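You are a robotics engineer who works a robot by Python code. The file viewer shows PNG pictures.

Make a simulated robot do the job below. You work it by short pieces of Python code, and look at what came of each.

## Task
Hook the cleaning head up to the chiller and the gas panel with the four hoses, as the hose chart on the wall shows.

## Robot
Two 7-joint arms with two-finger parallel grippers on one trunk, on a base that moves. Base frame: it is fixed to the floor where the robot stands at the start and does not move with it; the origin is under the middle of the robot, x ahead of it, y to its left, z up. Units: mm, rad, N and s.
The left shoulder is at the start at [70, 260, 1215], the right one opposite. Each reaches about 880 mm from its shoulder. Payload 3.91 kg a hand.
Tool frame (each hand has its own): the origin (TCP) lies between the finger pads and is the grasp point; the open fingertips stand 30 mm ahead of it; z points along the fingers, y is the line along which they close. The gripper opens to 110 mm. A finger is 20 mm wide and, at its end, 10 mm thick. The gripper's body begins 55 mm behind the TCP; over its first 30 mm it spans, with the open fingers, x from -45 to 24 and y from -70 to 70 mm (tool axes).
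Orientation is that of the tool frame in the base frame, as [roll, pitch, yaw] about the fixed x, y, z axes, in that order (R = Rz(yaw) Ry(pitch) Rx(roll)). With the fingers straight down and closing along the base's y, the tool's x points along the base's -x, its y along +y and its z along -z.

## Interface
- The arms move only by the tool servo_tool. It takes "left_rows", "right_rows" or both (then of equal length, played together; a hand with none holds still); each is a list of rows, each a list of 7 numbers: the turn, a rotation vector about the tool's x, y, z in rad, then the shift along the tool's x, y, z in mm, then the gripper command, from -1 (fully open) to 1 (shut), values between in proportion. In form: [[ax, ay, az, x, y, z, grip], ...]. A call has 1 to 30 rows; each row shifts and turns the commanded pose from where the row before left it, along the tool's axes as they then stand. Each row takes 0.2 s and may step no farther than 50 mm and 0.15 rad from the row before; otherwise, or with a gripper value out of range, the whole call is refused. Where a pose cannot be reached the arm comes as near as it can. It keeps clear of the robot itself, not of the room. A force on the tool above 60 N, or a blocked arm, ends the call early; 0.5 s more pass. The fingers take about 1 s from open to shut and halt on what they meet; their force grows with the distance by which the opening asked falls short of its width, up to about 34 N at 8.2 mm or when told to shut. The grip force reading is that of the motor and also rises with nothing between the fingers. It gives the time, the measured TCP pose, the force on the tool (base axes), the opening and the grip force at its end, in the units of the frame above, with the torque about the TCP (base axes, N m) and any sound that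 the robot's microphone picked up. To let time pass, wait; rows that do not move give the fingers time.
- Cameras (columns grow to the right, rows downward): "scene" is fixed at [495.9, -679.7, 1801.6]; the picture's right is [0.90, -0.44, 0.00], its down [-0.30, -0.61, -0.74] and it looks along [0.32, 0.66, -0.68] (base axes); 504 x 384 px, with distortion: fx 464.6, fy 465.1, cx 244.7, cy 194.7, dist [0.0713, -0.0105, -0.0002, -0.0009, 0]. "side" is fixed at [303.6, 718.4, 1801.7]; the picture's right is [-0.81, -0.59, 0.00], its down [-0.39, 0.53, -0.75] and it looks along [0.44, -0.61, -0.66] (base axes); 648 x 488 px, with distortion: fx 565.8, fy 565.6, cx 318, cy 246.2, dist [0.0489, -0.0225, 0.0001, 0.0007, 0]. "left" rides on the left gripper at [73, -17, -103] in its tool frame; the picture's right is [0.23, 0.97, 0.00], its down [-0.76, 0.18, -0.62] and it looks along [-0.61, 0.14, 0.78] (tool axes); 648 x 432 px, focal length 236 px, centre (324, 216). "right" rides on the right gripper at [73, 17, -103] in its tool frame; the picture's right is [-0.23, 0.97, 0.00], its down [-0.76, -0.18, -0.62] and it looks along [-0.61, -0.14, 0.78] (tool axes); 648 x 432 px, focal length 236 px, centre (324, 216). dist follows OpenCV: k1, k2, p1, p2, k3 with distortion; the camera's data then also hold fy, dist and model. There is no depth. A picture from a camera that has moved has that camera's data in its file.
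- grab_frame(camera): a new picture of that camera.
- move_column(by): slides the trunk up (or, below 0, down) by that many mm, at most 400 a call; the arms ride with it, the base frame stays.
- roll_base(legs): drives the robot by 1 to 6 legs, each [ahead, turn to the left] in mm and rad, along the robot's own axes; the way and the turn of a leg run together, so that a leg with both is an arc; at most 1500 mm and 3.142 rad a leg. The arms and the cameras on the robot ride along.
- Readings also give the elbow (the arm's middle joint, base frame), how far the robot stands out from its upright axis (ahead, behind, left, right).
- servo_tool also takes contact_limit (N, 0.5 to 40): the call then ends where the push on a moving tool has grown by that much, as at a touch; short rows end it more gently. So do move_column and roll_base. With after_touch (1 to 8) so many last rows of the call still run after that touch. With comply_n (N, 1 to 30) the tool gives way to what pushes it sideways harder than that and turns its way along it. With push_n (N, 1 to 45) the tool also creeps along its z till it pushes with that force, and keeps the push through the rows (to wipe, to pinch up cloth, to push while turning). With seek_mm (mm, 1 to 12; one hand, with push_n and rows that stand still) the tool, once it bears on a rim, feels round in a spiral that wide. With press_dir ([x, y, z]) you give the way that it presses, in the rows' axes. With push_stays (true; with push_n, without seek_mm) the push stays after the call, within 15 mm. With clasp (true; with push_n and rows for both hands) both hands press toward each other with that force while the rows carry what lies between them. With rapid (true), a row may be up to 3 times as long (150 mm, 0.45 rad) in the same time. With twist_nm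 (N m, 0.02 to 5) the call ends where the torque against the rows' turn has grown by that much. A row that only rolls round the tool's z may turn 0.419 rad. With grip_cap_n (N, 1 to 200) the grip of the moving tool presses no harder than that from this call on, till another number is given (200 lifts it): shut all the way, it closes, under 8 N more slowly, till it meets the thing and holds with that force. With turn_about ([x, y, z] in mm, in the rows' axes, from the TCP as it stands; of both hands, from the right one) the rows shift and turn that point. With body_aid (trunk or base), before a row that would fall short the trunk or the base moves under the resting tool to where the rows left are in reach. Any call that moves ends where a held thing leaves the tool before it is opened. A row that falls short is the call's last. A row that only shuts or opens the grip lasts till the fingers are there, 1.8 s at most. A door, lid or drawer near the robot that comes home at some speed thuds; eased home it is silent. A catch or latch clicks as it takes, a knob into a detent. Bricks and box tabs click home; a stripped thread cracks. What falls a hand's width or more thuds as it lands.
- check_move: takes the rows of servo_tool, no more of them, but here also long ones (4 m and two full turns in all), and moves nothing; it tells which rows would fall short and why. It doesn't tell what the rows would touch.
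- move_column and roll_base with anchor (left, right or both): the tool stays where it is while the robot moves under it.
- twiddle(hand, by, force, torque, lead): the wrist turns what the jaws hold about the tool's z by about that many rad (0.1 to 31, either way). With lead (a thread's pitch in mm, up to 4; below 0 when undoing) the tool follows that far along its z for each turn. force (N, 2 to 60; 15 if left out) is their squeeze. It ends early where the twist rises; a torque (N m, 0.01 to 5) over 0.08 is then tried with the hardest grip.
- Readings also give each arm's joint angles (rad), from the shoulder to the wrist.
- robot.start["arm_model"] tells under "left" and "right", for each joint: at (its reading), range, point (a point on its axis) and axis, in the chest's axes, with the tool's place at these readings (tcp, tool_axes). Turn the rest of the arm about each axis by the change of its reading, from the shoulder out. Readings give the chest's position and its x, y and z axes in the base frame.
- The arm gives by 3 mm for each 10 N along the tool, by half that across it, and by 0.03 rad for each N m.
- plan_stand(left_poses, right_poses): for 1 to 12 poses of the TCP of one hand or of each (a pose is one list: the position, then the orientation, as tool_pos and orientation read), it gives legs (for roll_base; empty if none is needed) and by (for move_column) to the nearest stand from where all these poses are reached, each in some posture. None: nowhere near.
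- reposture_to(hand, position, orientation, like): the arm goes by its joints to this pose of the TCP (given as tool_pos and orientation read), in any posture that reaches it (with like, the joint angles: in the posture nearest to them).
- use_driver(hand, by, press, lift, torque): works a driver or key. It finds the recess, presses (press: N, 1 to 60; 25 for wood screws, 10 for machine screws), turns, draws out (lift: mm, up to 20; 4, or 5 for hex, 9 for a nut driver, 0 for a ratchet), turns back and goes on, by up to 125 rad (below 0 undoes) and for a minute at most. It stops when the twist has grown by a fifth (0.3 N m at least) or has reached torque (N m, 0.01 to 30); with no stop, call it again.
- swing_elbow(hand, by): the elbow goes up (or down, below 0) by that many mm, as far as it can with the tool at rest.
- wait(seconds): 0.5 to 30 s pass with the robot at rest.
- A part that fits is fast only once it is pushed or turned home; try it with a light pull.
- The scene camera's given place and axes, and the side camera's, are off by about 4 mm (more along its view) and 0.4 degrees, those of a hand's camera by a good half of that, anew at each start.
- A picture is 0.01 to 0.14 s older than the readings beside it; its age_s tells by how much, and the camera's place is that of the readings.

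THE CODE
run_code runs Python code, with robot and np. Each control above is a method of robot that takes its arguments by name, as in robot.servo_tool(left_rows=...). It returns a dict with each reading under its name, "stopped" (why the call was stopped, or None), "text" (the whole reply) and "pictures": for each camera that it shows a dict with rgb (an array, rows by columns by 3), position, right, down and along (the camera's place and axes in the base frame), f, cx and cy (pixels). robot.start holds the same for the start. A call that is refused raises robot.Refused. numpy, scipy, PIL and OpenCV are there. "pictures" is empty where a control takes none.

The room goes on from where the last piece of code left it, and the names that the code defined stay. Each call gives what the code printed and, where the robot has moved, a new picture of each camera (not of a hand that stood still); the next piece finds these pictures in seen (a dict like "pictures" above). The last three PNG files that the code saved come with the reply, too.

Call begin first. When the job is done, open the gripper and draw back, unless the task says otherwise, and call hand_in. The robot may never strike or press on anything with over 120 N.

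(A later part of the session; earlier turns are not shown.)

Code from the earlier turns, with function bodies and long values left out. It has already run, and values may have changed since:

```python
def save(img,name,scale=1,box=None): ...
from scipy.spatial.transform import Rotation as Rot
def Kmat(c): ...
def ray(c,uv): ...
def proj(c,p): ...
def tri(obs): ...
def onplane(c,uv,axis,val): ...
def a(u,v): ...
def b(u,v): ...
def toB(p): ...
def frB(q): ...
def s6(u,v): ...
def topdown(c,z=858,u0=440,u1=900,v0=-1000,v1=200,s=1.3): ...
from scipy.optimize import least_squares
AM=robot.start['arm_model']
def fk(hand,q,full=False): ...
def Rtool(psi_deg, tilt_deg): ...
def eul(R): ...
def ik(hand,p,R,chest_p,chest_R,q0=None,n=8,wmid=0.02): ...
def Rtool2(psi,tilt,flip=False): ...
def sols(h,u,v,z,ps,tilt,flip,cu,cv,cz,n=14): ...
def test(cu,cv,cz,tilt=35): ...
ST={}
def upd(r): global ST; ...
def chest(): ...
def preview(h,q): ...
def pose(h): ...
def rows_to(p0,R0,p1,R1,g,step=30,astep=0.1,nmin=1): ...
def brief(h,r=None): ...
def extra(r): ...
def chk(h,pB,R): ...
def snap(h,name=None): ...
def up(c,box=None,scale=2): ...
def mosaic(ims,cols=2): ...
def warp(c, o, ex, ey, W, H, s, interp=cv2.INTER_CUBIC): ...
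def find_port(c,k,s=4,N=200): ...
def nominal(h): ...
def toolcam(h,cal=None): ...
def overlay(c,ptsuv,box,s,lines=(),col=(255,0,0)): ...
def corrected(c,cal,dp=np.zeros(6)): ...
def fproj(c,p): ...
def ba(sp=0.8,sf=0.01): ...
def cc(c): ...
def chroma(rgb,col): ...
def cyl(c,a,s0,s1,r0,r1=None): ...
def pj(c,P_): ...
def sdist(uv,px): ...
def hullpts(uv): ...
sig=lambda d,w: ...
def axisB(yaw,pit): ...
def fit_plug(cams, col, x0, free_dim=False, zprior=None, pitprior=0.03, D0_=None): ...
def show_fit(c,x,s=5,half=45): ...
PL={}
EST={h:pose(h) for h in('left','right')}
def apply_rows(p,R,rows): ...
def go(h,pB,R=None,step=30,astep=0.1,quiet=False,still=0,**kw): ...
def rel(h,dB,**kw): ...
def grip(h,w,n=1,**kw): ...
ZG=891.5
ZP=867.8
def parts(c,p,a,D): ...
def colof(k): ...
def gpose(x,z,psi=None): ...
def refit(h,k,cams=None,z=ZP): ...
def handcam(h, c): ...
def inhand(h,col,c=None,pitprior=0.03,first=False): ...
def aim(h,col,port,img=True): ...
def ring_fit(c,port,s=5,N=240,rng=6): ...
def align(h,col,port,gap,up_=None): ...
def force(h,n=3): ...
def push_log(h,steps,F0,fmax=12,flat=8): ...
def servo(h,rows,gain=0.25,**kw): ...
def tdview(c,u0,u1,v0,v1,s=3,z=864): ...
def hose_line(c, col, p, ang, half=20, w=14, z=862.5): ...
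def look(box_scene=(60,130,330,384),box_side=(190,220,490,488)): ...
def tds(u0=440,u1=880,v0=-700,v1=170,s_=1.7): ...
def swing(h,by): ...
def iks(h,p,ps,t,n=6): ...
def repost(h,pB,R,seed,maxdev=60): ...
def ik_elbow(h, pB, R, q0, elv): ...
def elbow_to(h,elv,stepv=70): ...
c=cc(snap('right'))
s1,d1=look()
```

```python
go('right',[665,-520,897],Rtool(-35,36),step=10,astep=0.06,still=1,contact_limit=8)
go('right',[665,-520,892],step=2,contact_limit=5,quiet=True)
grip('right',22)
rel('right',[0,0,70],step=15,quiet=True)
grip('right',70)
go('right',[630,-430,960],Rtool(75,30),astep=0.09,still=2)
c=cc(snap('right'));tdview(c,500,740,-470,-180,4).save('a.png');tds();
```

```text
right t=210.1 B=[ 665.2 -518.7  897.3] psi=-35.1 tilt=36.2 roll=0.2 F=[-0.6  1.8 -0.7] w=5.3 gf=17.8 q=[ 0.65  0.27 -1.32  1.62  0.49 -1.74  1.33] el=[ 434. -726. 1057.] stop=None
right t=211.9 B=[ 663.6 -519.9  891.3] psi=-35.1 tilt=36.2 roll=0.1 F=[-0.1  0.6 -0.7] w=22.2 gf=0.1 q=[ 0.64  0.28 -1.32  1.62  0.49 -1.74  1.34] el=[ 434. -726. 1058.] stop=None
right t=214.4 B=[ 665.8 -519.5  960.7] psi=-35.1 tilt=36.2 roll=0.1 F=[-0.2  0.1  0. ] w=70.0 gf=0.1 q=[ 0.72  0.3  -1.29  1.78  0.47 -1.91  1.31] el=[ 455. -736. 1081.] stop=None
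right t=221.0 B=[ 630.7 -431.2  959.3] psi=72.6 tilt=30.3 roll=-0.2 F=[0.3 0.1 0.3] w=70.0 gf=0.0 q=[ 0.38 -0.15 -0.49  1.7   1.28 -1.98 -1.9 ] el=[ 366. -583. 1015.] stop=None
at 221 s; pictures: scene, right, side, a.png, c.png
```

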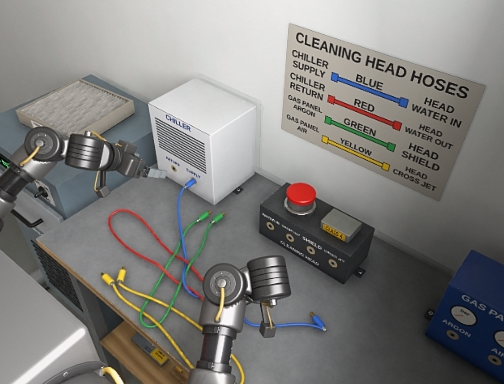

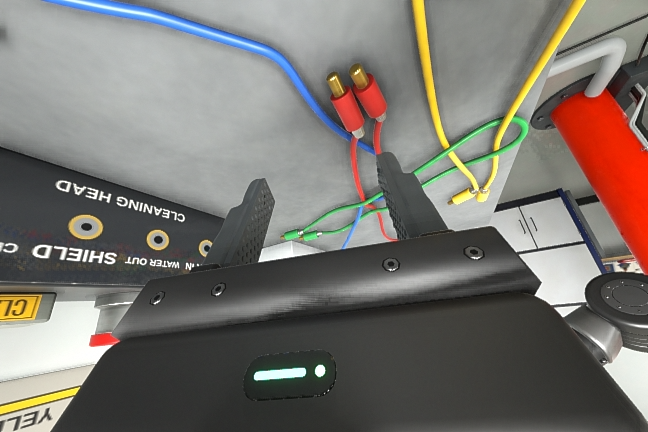

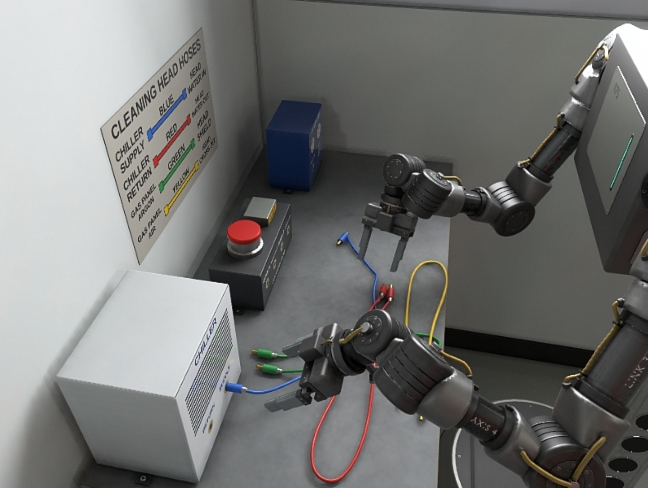

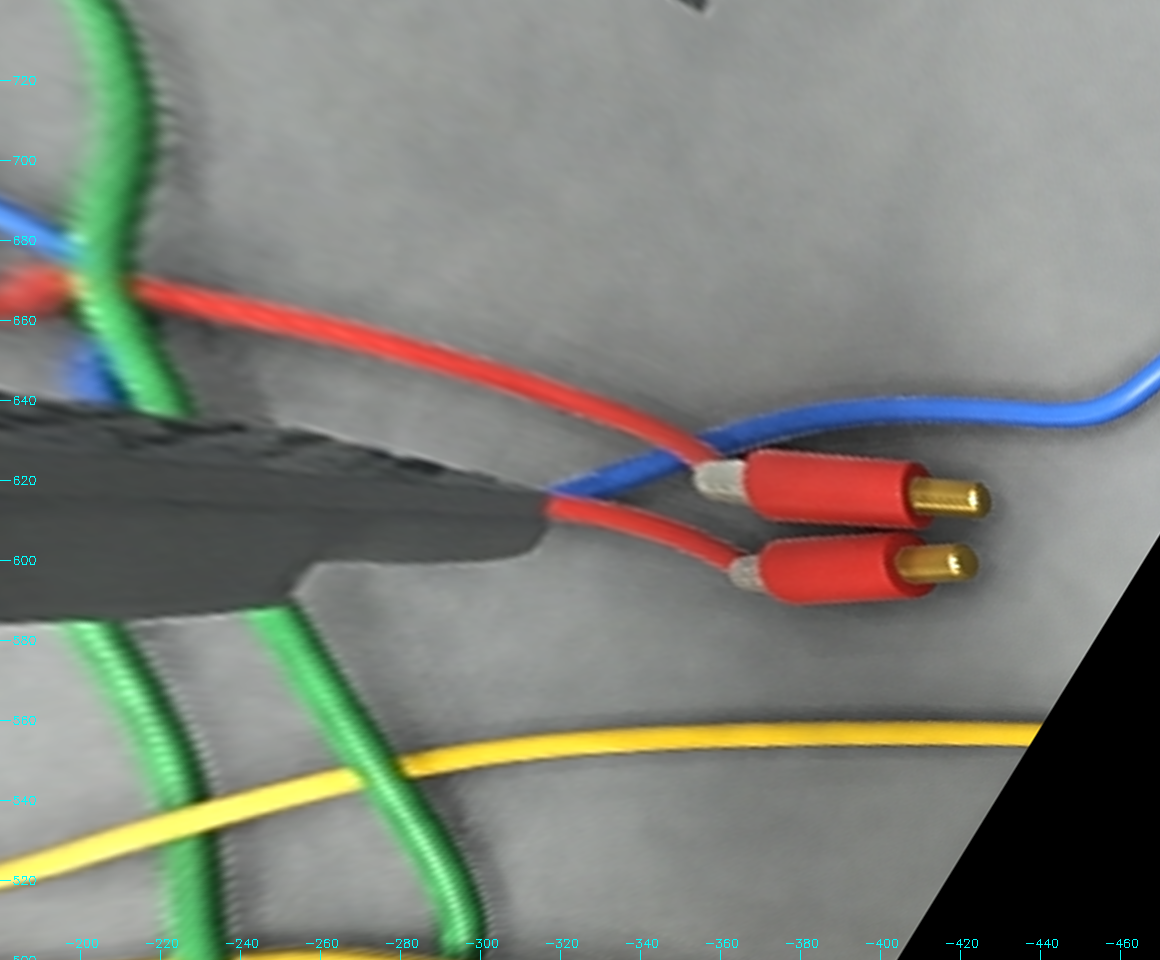

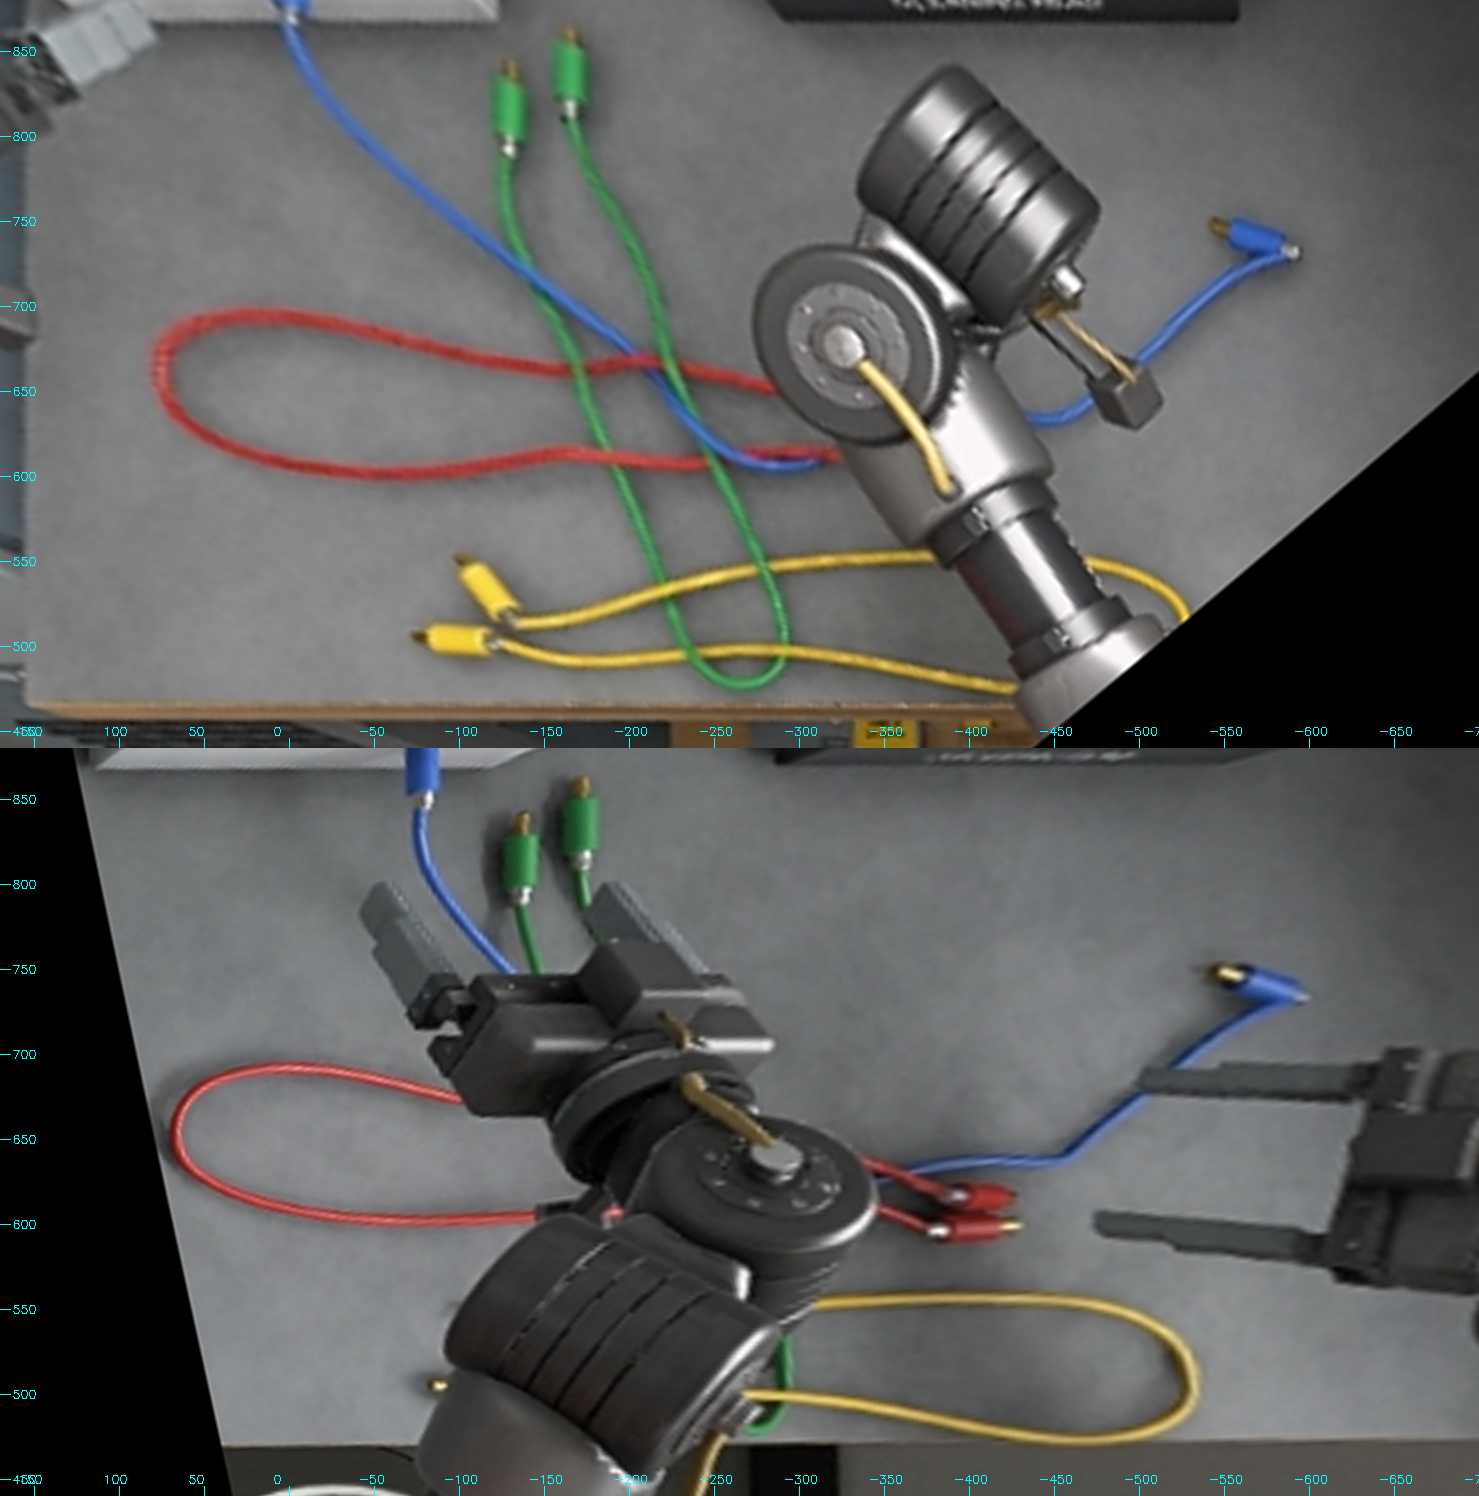

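```python
c=cc(snap('right'))
PL['redA']=np.r_[618,-387,ZP,np.radians(-95),0];PL['redB']=np.r_[598,-388,ZP,np.radians(-87),0]
for k in('redA','redB'): refit('right',k)
iks('right',[640,-450,1000],60,42);iks('right',[610,-405,892],88,33)
cp,cR=chest()
e,mg,q=ik('right',frB([640,-460,1020]),Rtool(50,45),cp,cR,q0=[0.9,0.3,-1.3,1.7,-0.8,-0.6,1.2],n=1,wmid=0.03)[0];print(e,q);preview('right',q)
```

```text
redA [ 615.889 -394.028  867.803] [-93.626  -0.68 ]
redB [ 597.345 -395.571  867.801] [-86.346  -0.213]
right [640, -450, 1000] 60 42 0.58 [ 1.05  0.59 -1.38  1.93 -0.79 -0.5   1.46] [ 495. -837. 1192.]
right [640, -450, 1000] 60 42 0.08 [ 0.28 -0.32 -0.19  1.91  1.05 -1.87 -1.78] [ 327. -529. 1016.]
right [610, -405, 892] 88 33 0.62 [ 1.02  0.38 -1.53  1.55 -0.84 -0.21  0.97] [ 515. -761. 1163.]
right [610, -405, 892] 88 33 0.0 [ 0.28 -0.4  -0.12  1.52  1.   -1.82 -2.27] [ 324. -502. 1026.]
0.00015759230288043115 [ 1.022  0.622 -1.337  2.035 -0.789 -0.672  1.602]
0.0 [ 630. -432.  959.] el [ 364. -581. 1016.] wr [ 601. -523. 1123.]
0.12 [ 683. -464.  991.] el [ 392. -614. 1025.] wr [ 616. -512. 1162.]
0.25 [ 730. -476. 1038.] el [ 417. -648. 1038.] wr [ 620. -498. 1191.]
0.38 [ 760. -468. 1087.] el [ 440. -682. 1056.] wr [ 614. -485. 1208.]
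0.5 [ 768. -444. 1122.] el [ 459. -715. 1078.] wr [ 603. -477. 1211.]
0.62 [ 755. -417. 1132.] el [ 473. -749. 1102.] wr [ 590. -479. 1203.]
0.75 [ 726. -403. 1113.] el [ 483. -783. 1129.] wr [ 577. -494. 1188.]
0.88 [ 686. -415. 1071.] el [ 487. -815. 1158.] wr [ 565. -522. 1170.]
1.0 [ 640. -460. 1020.] el [ 486. -847. 1188.] wr [ 554. -563. 1154.]
at 221 s; pictures: none, as the robot has not moved
```

```python
def repost_q(h,pB,R,q):
    r=upd(robot.reposture_to(hand=h,position=frB(pB).tolist(),orientation=eul(R),like=list(map(float,q))));extra(r)
    pm,Rm=pose(h);EST[h]=(frB(pB),R) if np.linalg.norm(frB(pB)-pm)<4 else (pm,Rm);brief(h)
repost_q('right',[640,-460,1020],Rtool(50,45),q)
grip('right',42)
go('right',[608,-408,930],Rtool(90,33),astep=0.08,still=2)
for k in('redA','redB'): c,x=refit('right',k)
tdview(c,540,700,-450,-250,5,866).save('a.png')
```

```text
right t=225.3 B=[ 640.3 -459.1 1019.6] psi=49.9 tilt=45.0 roll=0.0 F=[ 0.3 -0.3  0.1] w=70.0 gf=0.0 q=[ 0.99  0.61 -1.29  2.04 -0.83 -0.68  1.6 ] el=[ 482. -842. 1182.] stop=None
right t=226.7 B=[ 640.7 -459.5 1019.4] psi=49.9 tilt=44.9 roll=0.0 F=[-0.2 -0.6 -0.9] w=42.3 gf=0.1 q=[ 0.99  0.61 -1.29  2.03 -0.83 -0.68  1.6 ] el=[ 482. -842. 1182.] stop=None
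right t=229.5 B=[ 607.7 -408.3  930.8] psi=90.1 tilt=32.8 roll=0.2 F=[-1.2 -0.1  0.1] w=42.3 gf=0.1 q=[ 1.06  0.4  -1.46  1.63 -0.95 -0.21  1.02] el=[ 522. -768. 1178.] stop=None
redA [ 613.968 -394.21   867.805] [-92.761  -0.828]
redB [ 595.995 -395.92   867.802] [-86.365  -0.276]
at 229 s; pictures: scene, right, side, a.png
```

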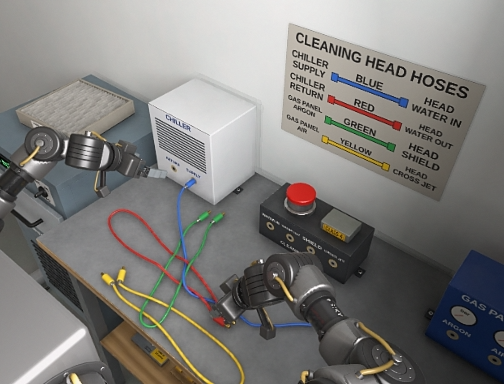

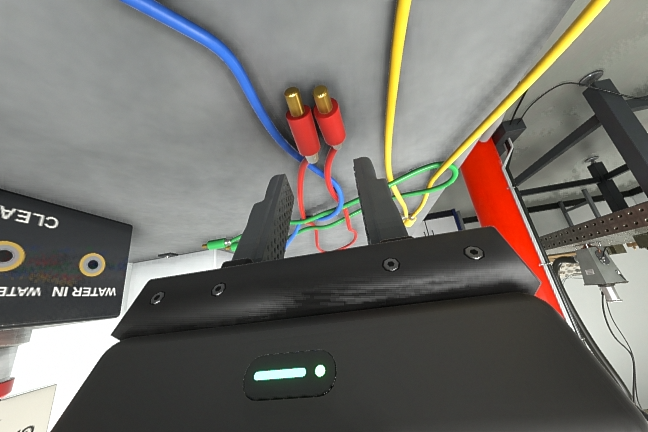

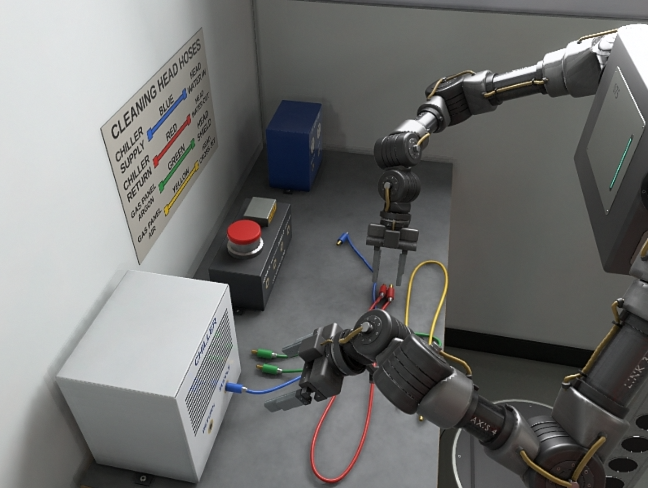

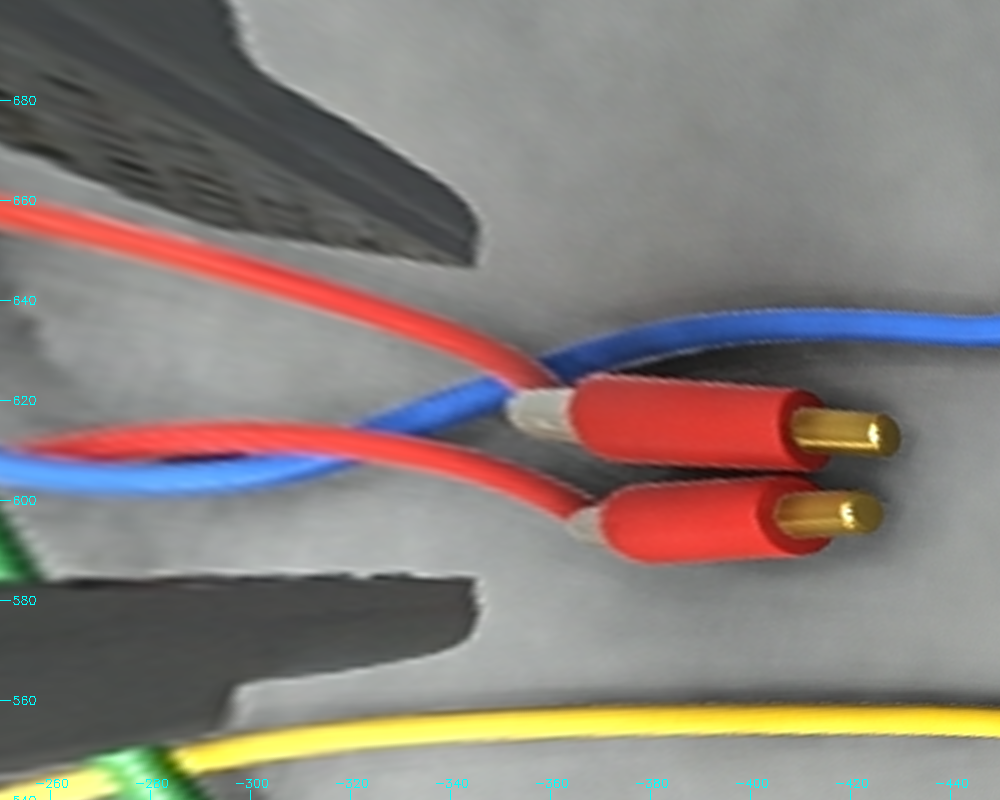

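```python
grip('right',40)
go('right',[605,-407,905],step=10,quiet=True)
go('right',[605,-407,897.5],step=2,contact_limit=4)
go('right',[597,-407,897.5],step=2,contact_limit=5)
go('right',[597,-407,891.5],step=1.5,contact_limit=4,still=1)
grip('right',0,2,grip_cap_n=16)
c1=snap('right')
rel('right',[0,0,35],step=7,still=1)
c2=snap('right')
mosaic([up(c,(240,100,400,250),4.5) for c in(c1,c2)]).save('a.png')
```

```text
right t=230.2 B=[ 607.4 -406.8  930.2] psi=90.1 tilt=32.8 roll=0.2 F=[0.  0.1 1.2] w=40.3 gf=0.0 q=[ 1.06  0.4  -1.46  1.63 -0.95 -0.21  1.02] el=[ 522. -768. 1178.] stop=None
right t=232.6 B=[ 604.2 -407.7  897.6] psi=90.1 tilt=32.8 roll=0.2 F=[-0.4  0.1  0.4] w=40.3 gf=0.4 q=[ 1.01  0.38 -1.48  1.57 -0.9  -0.22  0.94] el=[ 511. -765. 1157.] stop=None
right t=233.7 B=[ 597.5 -406.3  897.1] psi=90.1 tilt=32.8 roll=0.2 F=[-0.4  0.3  0.2] w=40.3 gf=0.2 q=[ 1.    0.39 -1.48  1.6  -0.9  -0.23  0.96] el=[ 511. -763. 1157.] stop=None
right t=234.9 B=[ 596.3 -407.1  892.5] psi=90.1 tilt=32.8 roll=0.2 F=[0.2 0.2 0. ] w=40.3 gf=0.3 q=[ 0.99  0.39 -1.48  1.58 -0.89 -0.23  0.94] el=[ 508. -767. 1155.] stop=None
right t=240.3 B=[ 596.2 -407.2  892.2] psi=89.9 tilt=33.1 roll=0.1 F=[ 0.2  0.4 -0.2] w=30.1 gf=16.9 q=[ 0.99  0.39 -1.48  1.58 -0.88 -0.23  0.94] el=[ 505. -768. 1152.] stop=None
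right t=242.0 B=[ 597.8 -409.1  927.7] psi=89.8 tilt=33.1 roll=0.0 F=[ 0.8  1.1 -0.9] w=30.1 gf=16.7 q=[ 1.04  0.41 -1.45  1.67 -0.96 -0.24  1.03] el=[ 514. -769. 1171.] stop=None
at 242 s; pictures: scene, right, side, a.png
```

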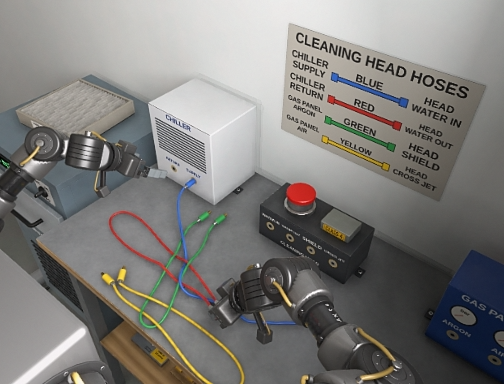

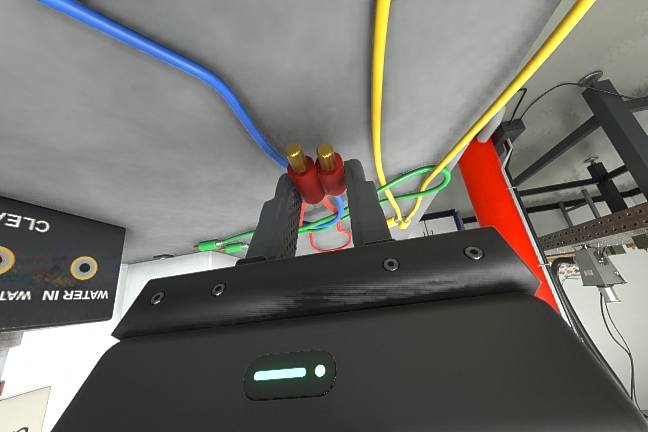

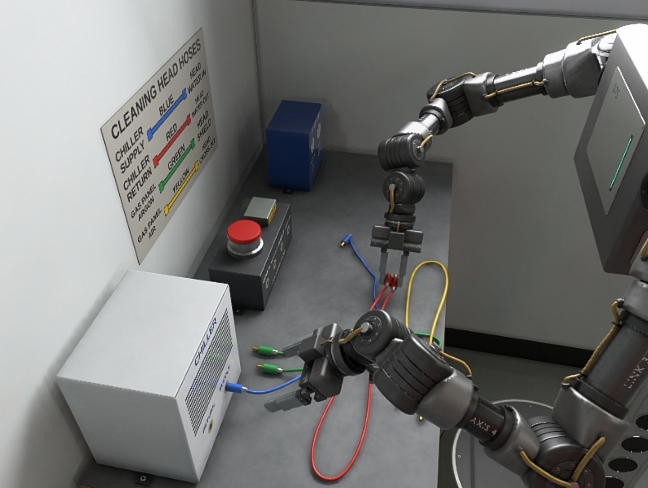

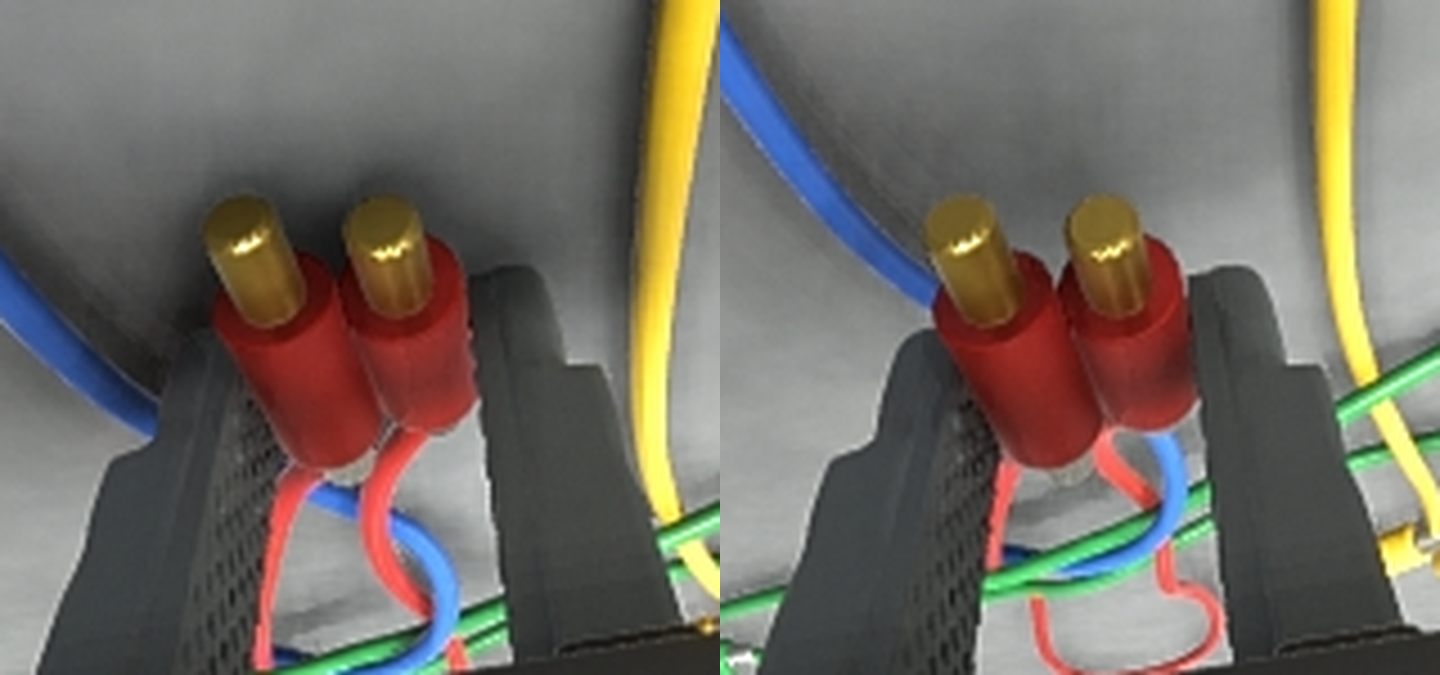

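```python
go('right',[725,-395,925],Rtool(104,33),step=10,astep=0.05,still=1)
go('right',[725,-395,899],step=6,quiet=True)
go('right',[725,-395,892],step=1.5,contact_limit=4,still=1)
grip('right',60,2)
rel('right',[0,0,45],step=10,still=2)
c=cc(snap('right'));tdview(c,560,800,-470,-180,4,866).save('a.png')
go('right',[720,-640,1000],Rtool(35,45))
tds();
```

```text
right t=247.2 B=[ 727.6 -394.1  926.2] psi=103.9 tilt=33.1 roll=-0.3 F=[-0.6  0.5 -0.5] w=30.1 gf=16.7 q=[ 1.25  0.08 -1.63  0.78 -1.02  0.35  0.49] el=[ 560. -649. 1230.] stop=None
right t=250.1 B=[ 724.  -395.   892.5] psi=103.9 tilt=33.1 roll=-0.3 F=[-0.4 -0.7 -1.4] w=30.1 gf=17.0 q=[ 1.21  0.03 -1.68  0.67 -0.97  0.39  0.43] el=[ 555. -635. 1212.] stop=None
right t=251.0 B=[ 725.1 -394.3  891.9] psi=103.9 tilt=33.1 roll=-0.3 F=[-0.1 -0.3  0.2] w=59.9 gf=0.5 q=[ 1.21  0.03 -1.68  0.67 -0.97  0.39  0.44] el=[ 555. -629. 1213.] stop=None
right t=252.5 B=[ 724.7 -396.   938.1] psi=103.9 tilt=33.1 roll=-0.3 F=[ 0.  -0.9 -0.2] w=59.9 gf=0.1 q=[ 1.26  0.11 -1.59  0.85 -1.04  0.31  0.51] el=[ 565. -659. 1233.] stop=None
right t=255.6 B=[ 719.9 -640.9 1001. ] psi=35.4 tilt=45.0 roll=0.0 F=[-0.8  0.7  0.5] w=59.9 gf=0.0 q=[ 0.9   0.91 -1.16  1.83 -0.66 -0.45  1.42] el=[ 414. -931. 1202.] stop=None
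at 256 s; pictures: scene, right, side, a.png, c.png
```

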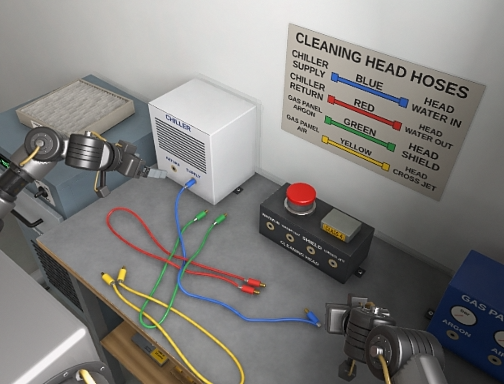

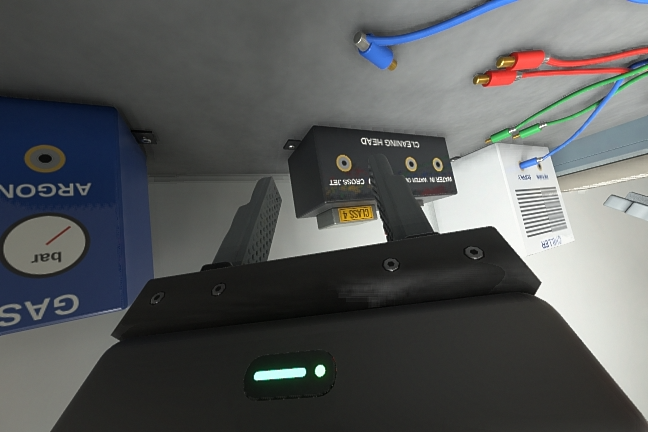

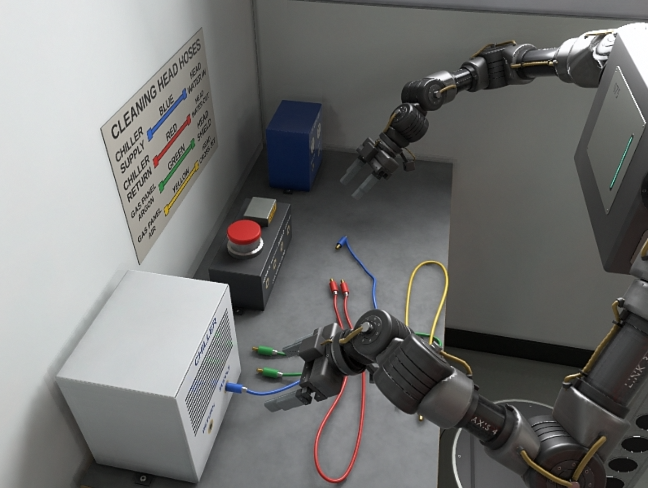

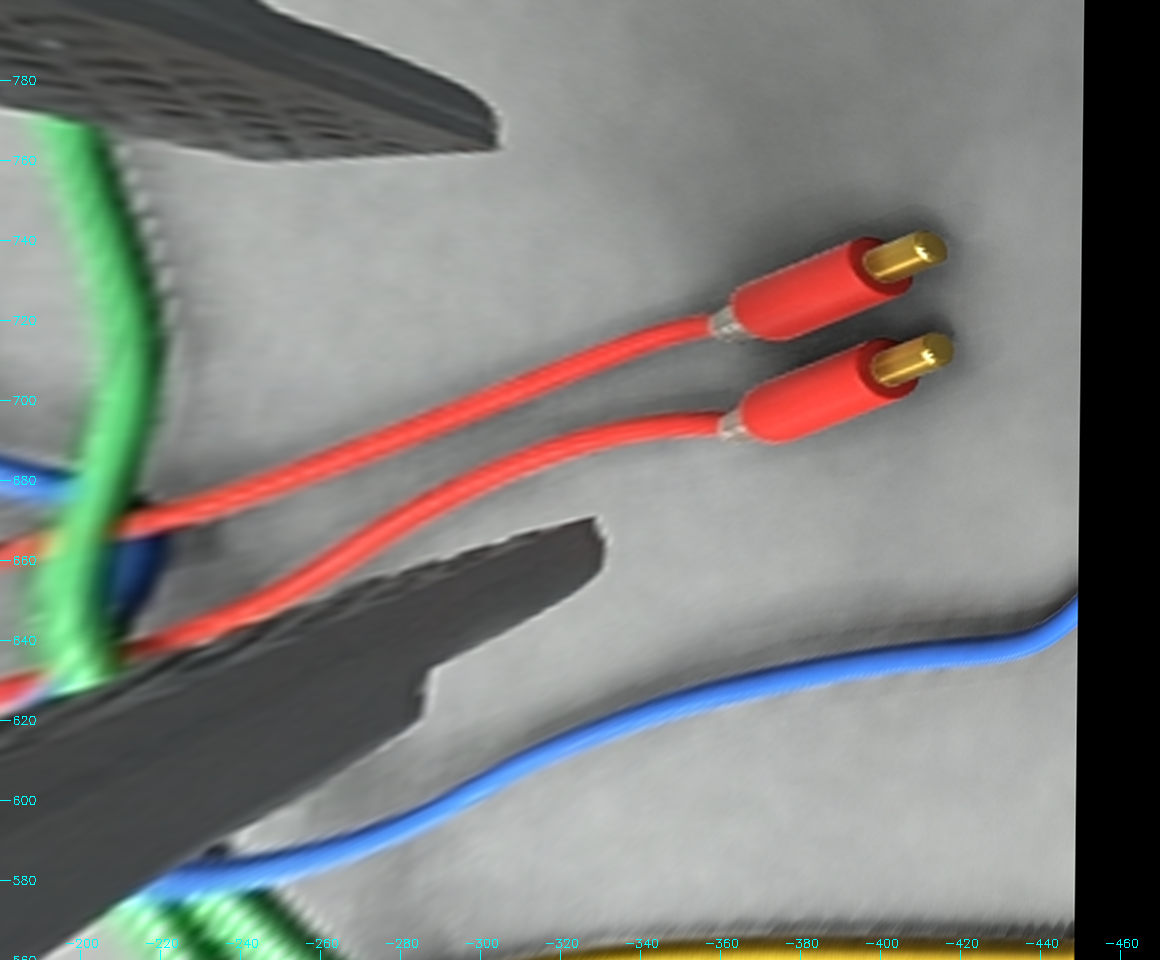

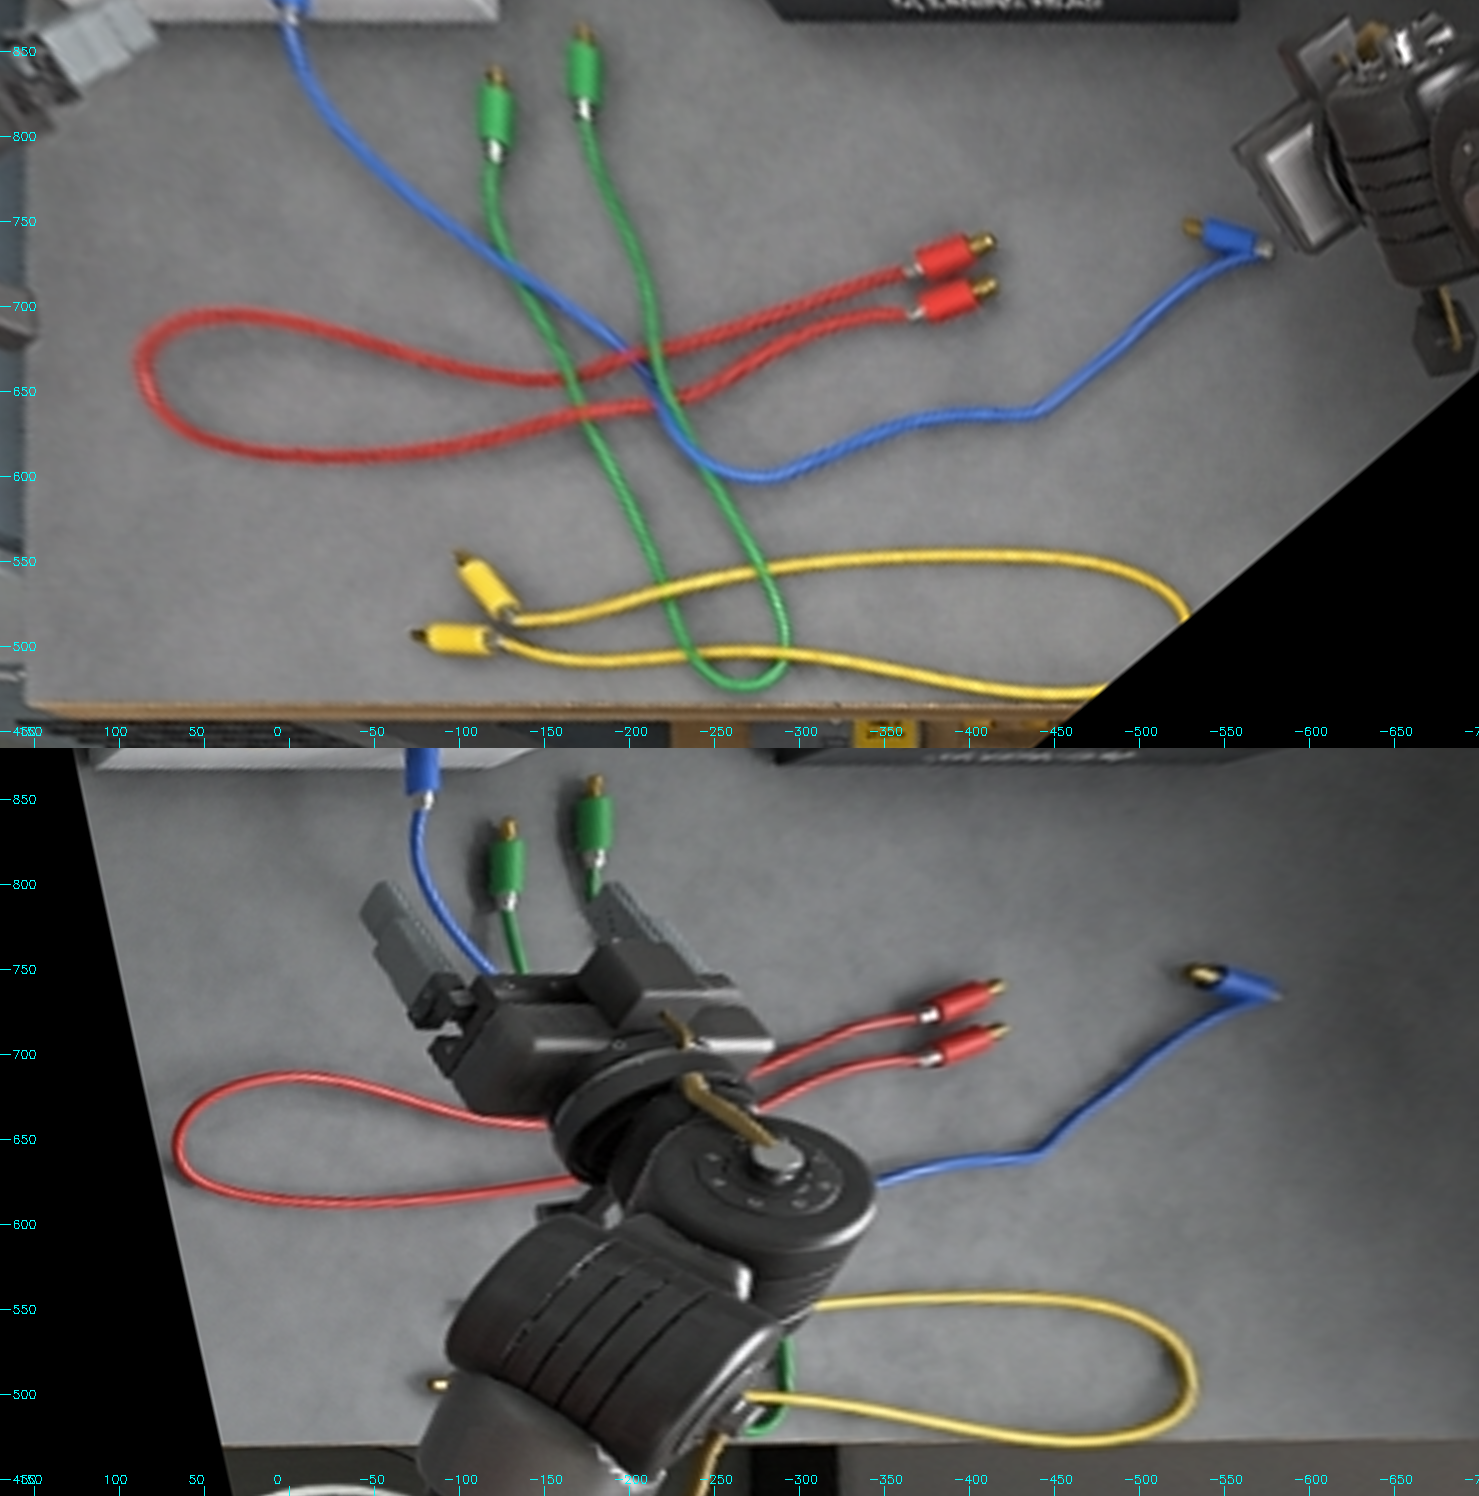

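```python
swing('right',-130)
go('right',[740,-720,1020],Rtool(10,50))
grip('left',30)
go('left',[790,-178,960],Rtool(0,36))
PL['greenB']=np.r_[838,-176,ZP,np.radians(0),0]
go('left',*gpose(PL['greenB'],925),still=2)
c,x=refit('left','greenB');show_fit(c,x,6,70).save('a.png')
```

```text
right t=257.3 B=[ 721.5 -640.6 1000.3] psi=35.3 tilt=45.0 roll=0.1 F=[-0.5  1.2 -0.6] w=59.9 gf=0.0 q=[ 0.48  0.57 -0.26  1.78 -1.21 -0.66  1.14] el=[ 380. -851. 1079.] stop=None
right t=258.8 B=[ 740.2 -718.8 1019.9] psi=10.0 tilt=50.0 roll=0.3 F=[ 0.4 -0.8  0.4] w=59.9 gf=0.2 q=[ 0.37  0.6  -0.15  1.85 -0.96 -0.9   1.23] el=[ 349. -861. 1067.] stop=None
left t=262.0 B=[ 730.6  -10.4 1040.3] psi=-0.2 tilt=50.1 roll=-0.2 F=[ 0.7 -0.1  0.4] w=30.1 gf=0.2 q=[ 0.38  0.59 -0.04  1.86 -1.07 -0.98  1.32] el=[ 337.   78. 1068.] stop=None
left t=264.1 B=[ 789.  -178.1  963.1] psi=0.1 tilt=36.1 roll=-0.0 F=[ 0.4 -0.4  0.6] w=30.1 gf=0.1 q=[ 0.61  0.27 -0.41  1.48 -0.84 -1.23  1.23] el=[ 423.  -38. 1066.] stop=None
left t=265.3 B=[ 825.1 -177.1  926.1] psi=-0.1 tilt=32.9 roll=-0.1 F=[-0.1  0.2 -0.2] w=30.1 gf=0.0 q=[ 0.71  0.26 -0.52  1.21 -0.69 -1.09  1.13] el=[ 453.  -49. 1085.] stop=None
greenB [ 830.38  -178.566  867.798] [-0.757 -0.176]
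at 265 s; pictures: scene, right, left, side, a.png
```

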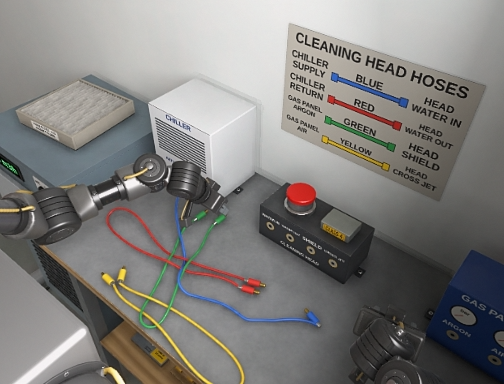

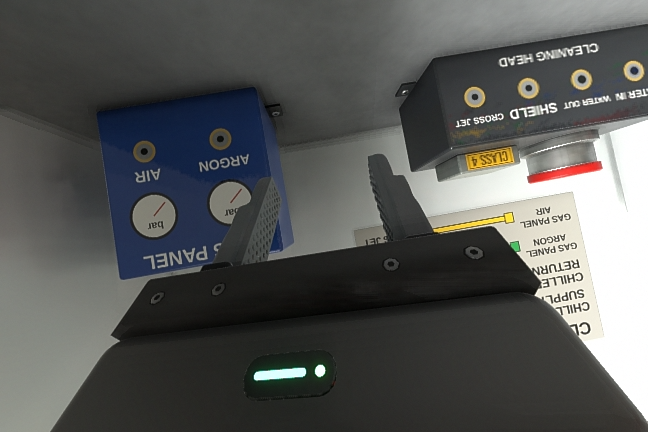

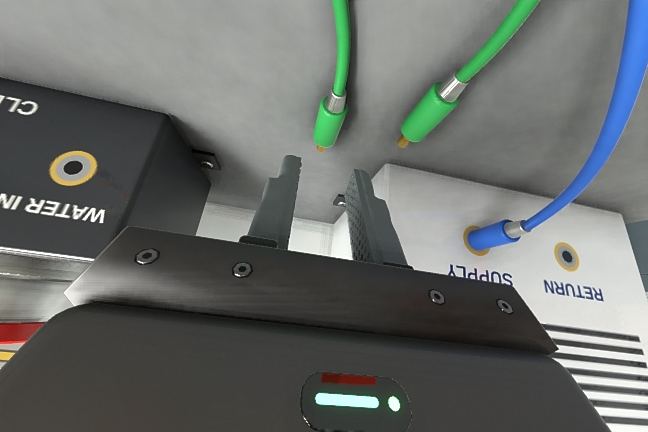

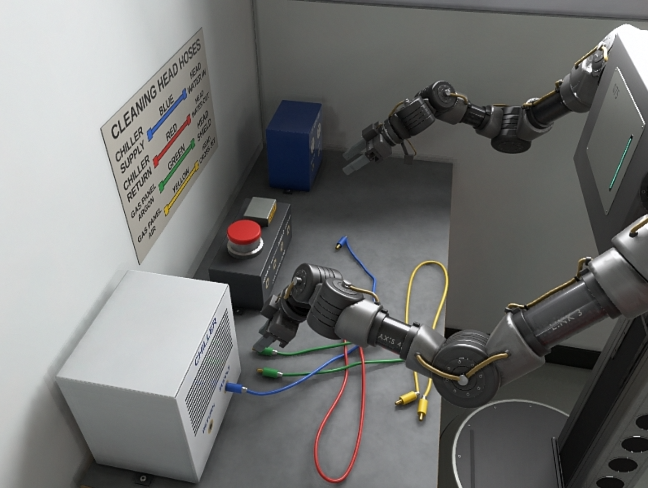

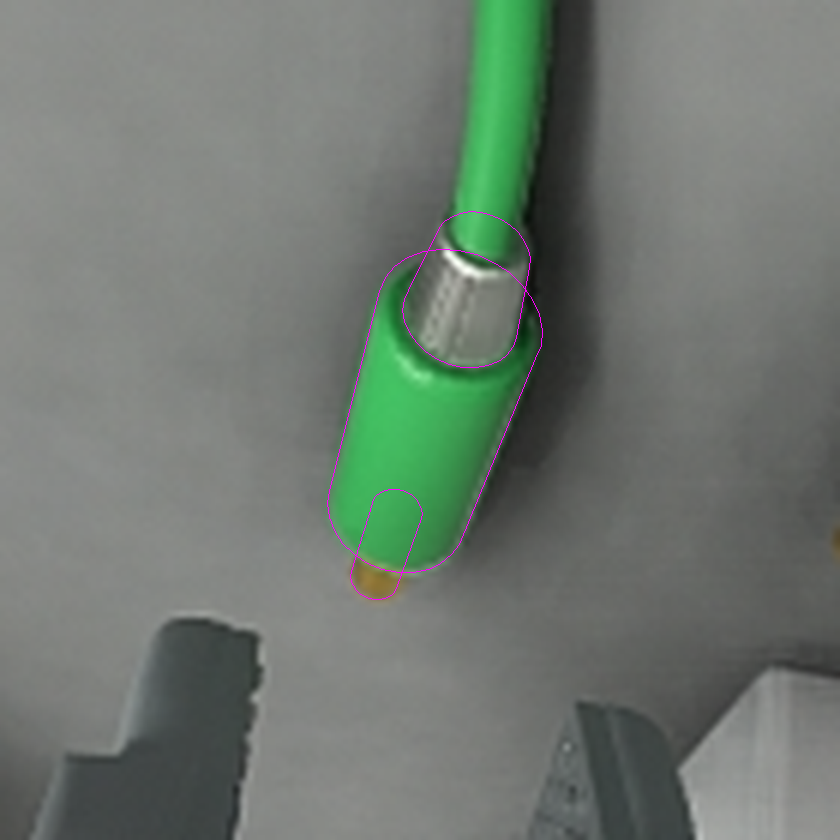

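```python
def pick(h,k,cap=200,psi=None):
    go(h,*gpose(PL[k],900,psi),step=12,quiet=True)
    r=go(h,*gpose(PL[k],ZG,psi),step=2,still=2,contact_limit=6)
    if r['stopped']: return False
    grip(h,0,2,grip_cap_n=cap);return 13<ST[h+'_width']<17
ok=pick('left','greenB');print(ok)
if ok:
    go('left',[805,-200,950],Rtool(-8,33),step=10,quiet=True)
    go('left',[765,-325,970],Rtool(-30,35),step=12,astep=0.06,contact_limit=8)
    swing('left',60)
    go('left',[712,-400,960],Rtool(-45,35),step=12,astep=0.06,contact_limit=8)
    go('left',[672,-447,925],Rtool(-52,33),step=10,astep=0.06,contact_limit=8,still=2)
    look((100,170,370,384),(220,220,490,460))
```

```text
left t=267.8 B=[ 818.9 -177.1  890.1] psi=-1.0 tilt=33.1 roll=0.0 F=[-0.3 -1.1  0. ] w=29.9 gf=0.0 q=[ 0.68  0.28 -0.61  1.16 -0.58 -1.    1.08] el=[ 446.  -48. 1078.] stop=None
left t=268.8 B=[ 818.7 -176.9  890.2] psi=-0.9 tilt=33.1 roll=-0.0 F=[ 0.1 -0.2  1.4] w=14.8 gf=34.3 q=[ 0.68  0.28 -0.61  1.16 -0.57 -1.    1.08] el=[ 445.  -44. 1081.] stop=None
True
left t=276.3 B=[ 763.2 -325.7  969.1] psi=-29.9 tilt=35.0 roll=-0.2 F=[ 0.9 -0.4 -0.8] w=14.8 gf=33.9 q=[ 0.68  0.12 -0.49  1.4  -1.09 -1.08  1.1 ] el=[ 453. -101. 1074.] stop=None
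left t=277.5 B=[ 763.1 -323.1  969.7] psi=-29.8 tilt=35.0 roll=-0.3 F=[ 0.5  0.3 -1.1] w=14.8 gf=33.9 q=[ 0.91  0.29 -0.96  1.42 -1.02 -0.81  1.49] el=[ 492.  -49. 1137.] stop=None
left t=281.6 B=[ 714.7 -400.2  959.9] psi=-45.0 tilt=35.0 roll=0.1 F=[ 0.8  0.4 -0.2] w=14.8 gf=34.5 q=[ 0.9   0.21 -1.05  1.46 -1.03 -0.76  1.39] el=[ 495.  -78. 1127.] stop=None
left t=285.0 B=[ 672.7 -447.6  924.6] psi=-52.2 tilt=32.8 roll=0.1 F=[ 0.3 -0.5 -0.4] w=14.8 gf=34.0 q=[ 0.85  0.13 -1.12  1.42 -0.98 -0.76  1.29] el=[ 486. -112. 1114.] stop=None
at 285 s; pictures: scene, left, side, b.png
```

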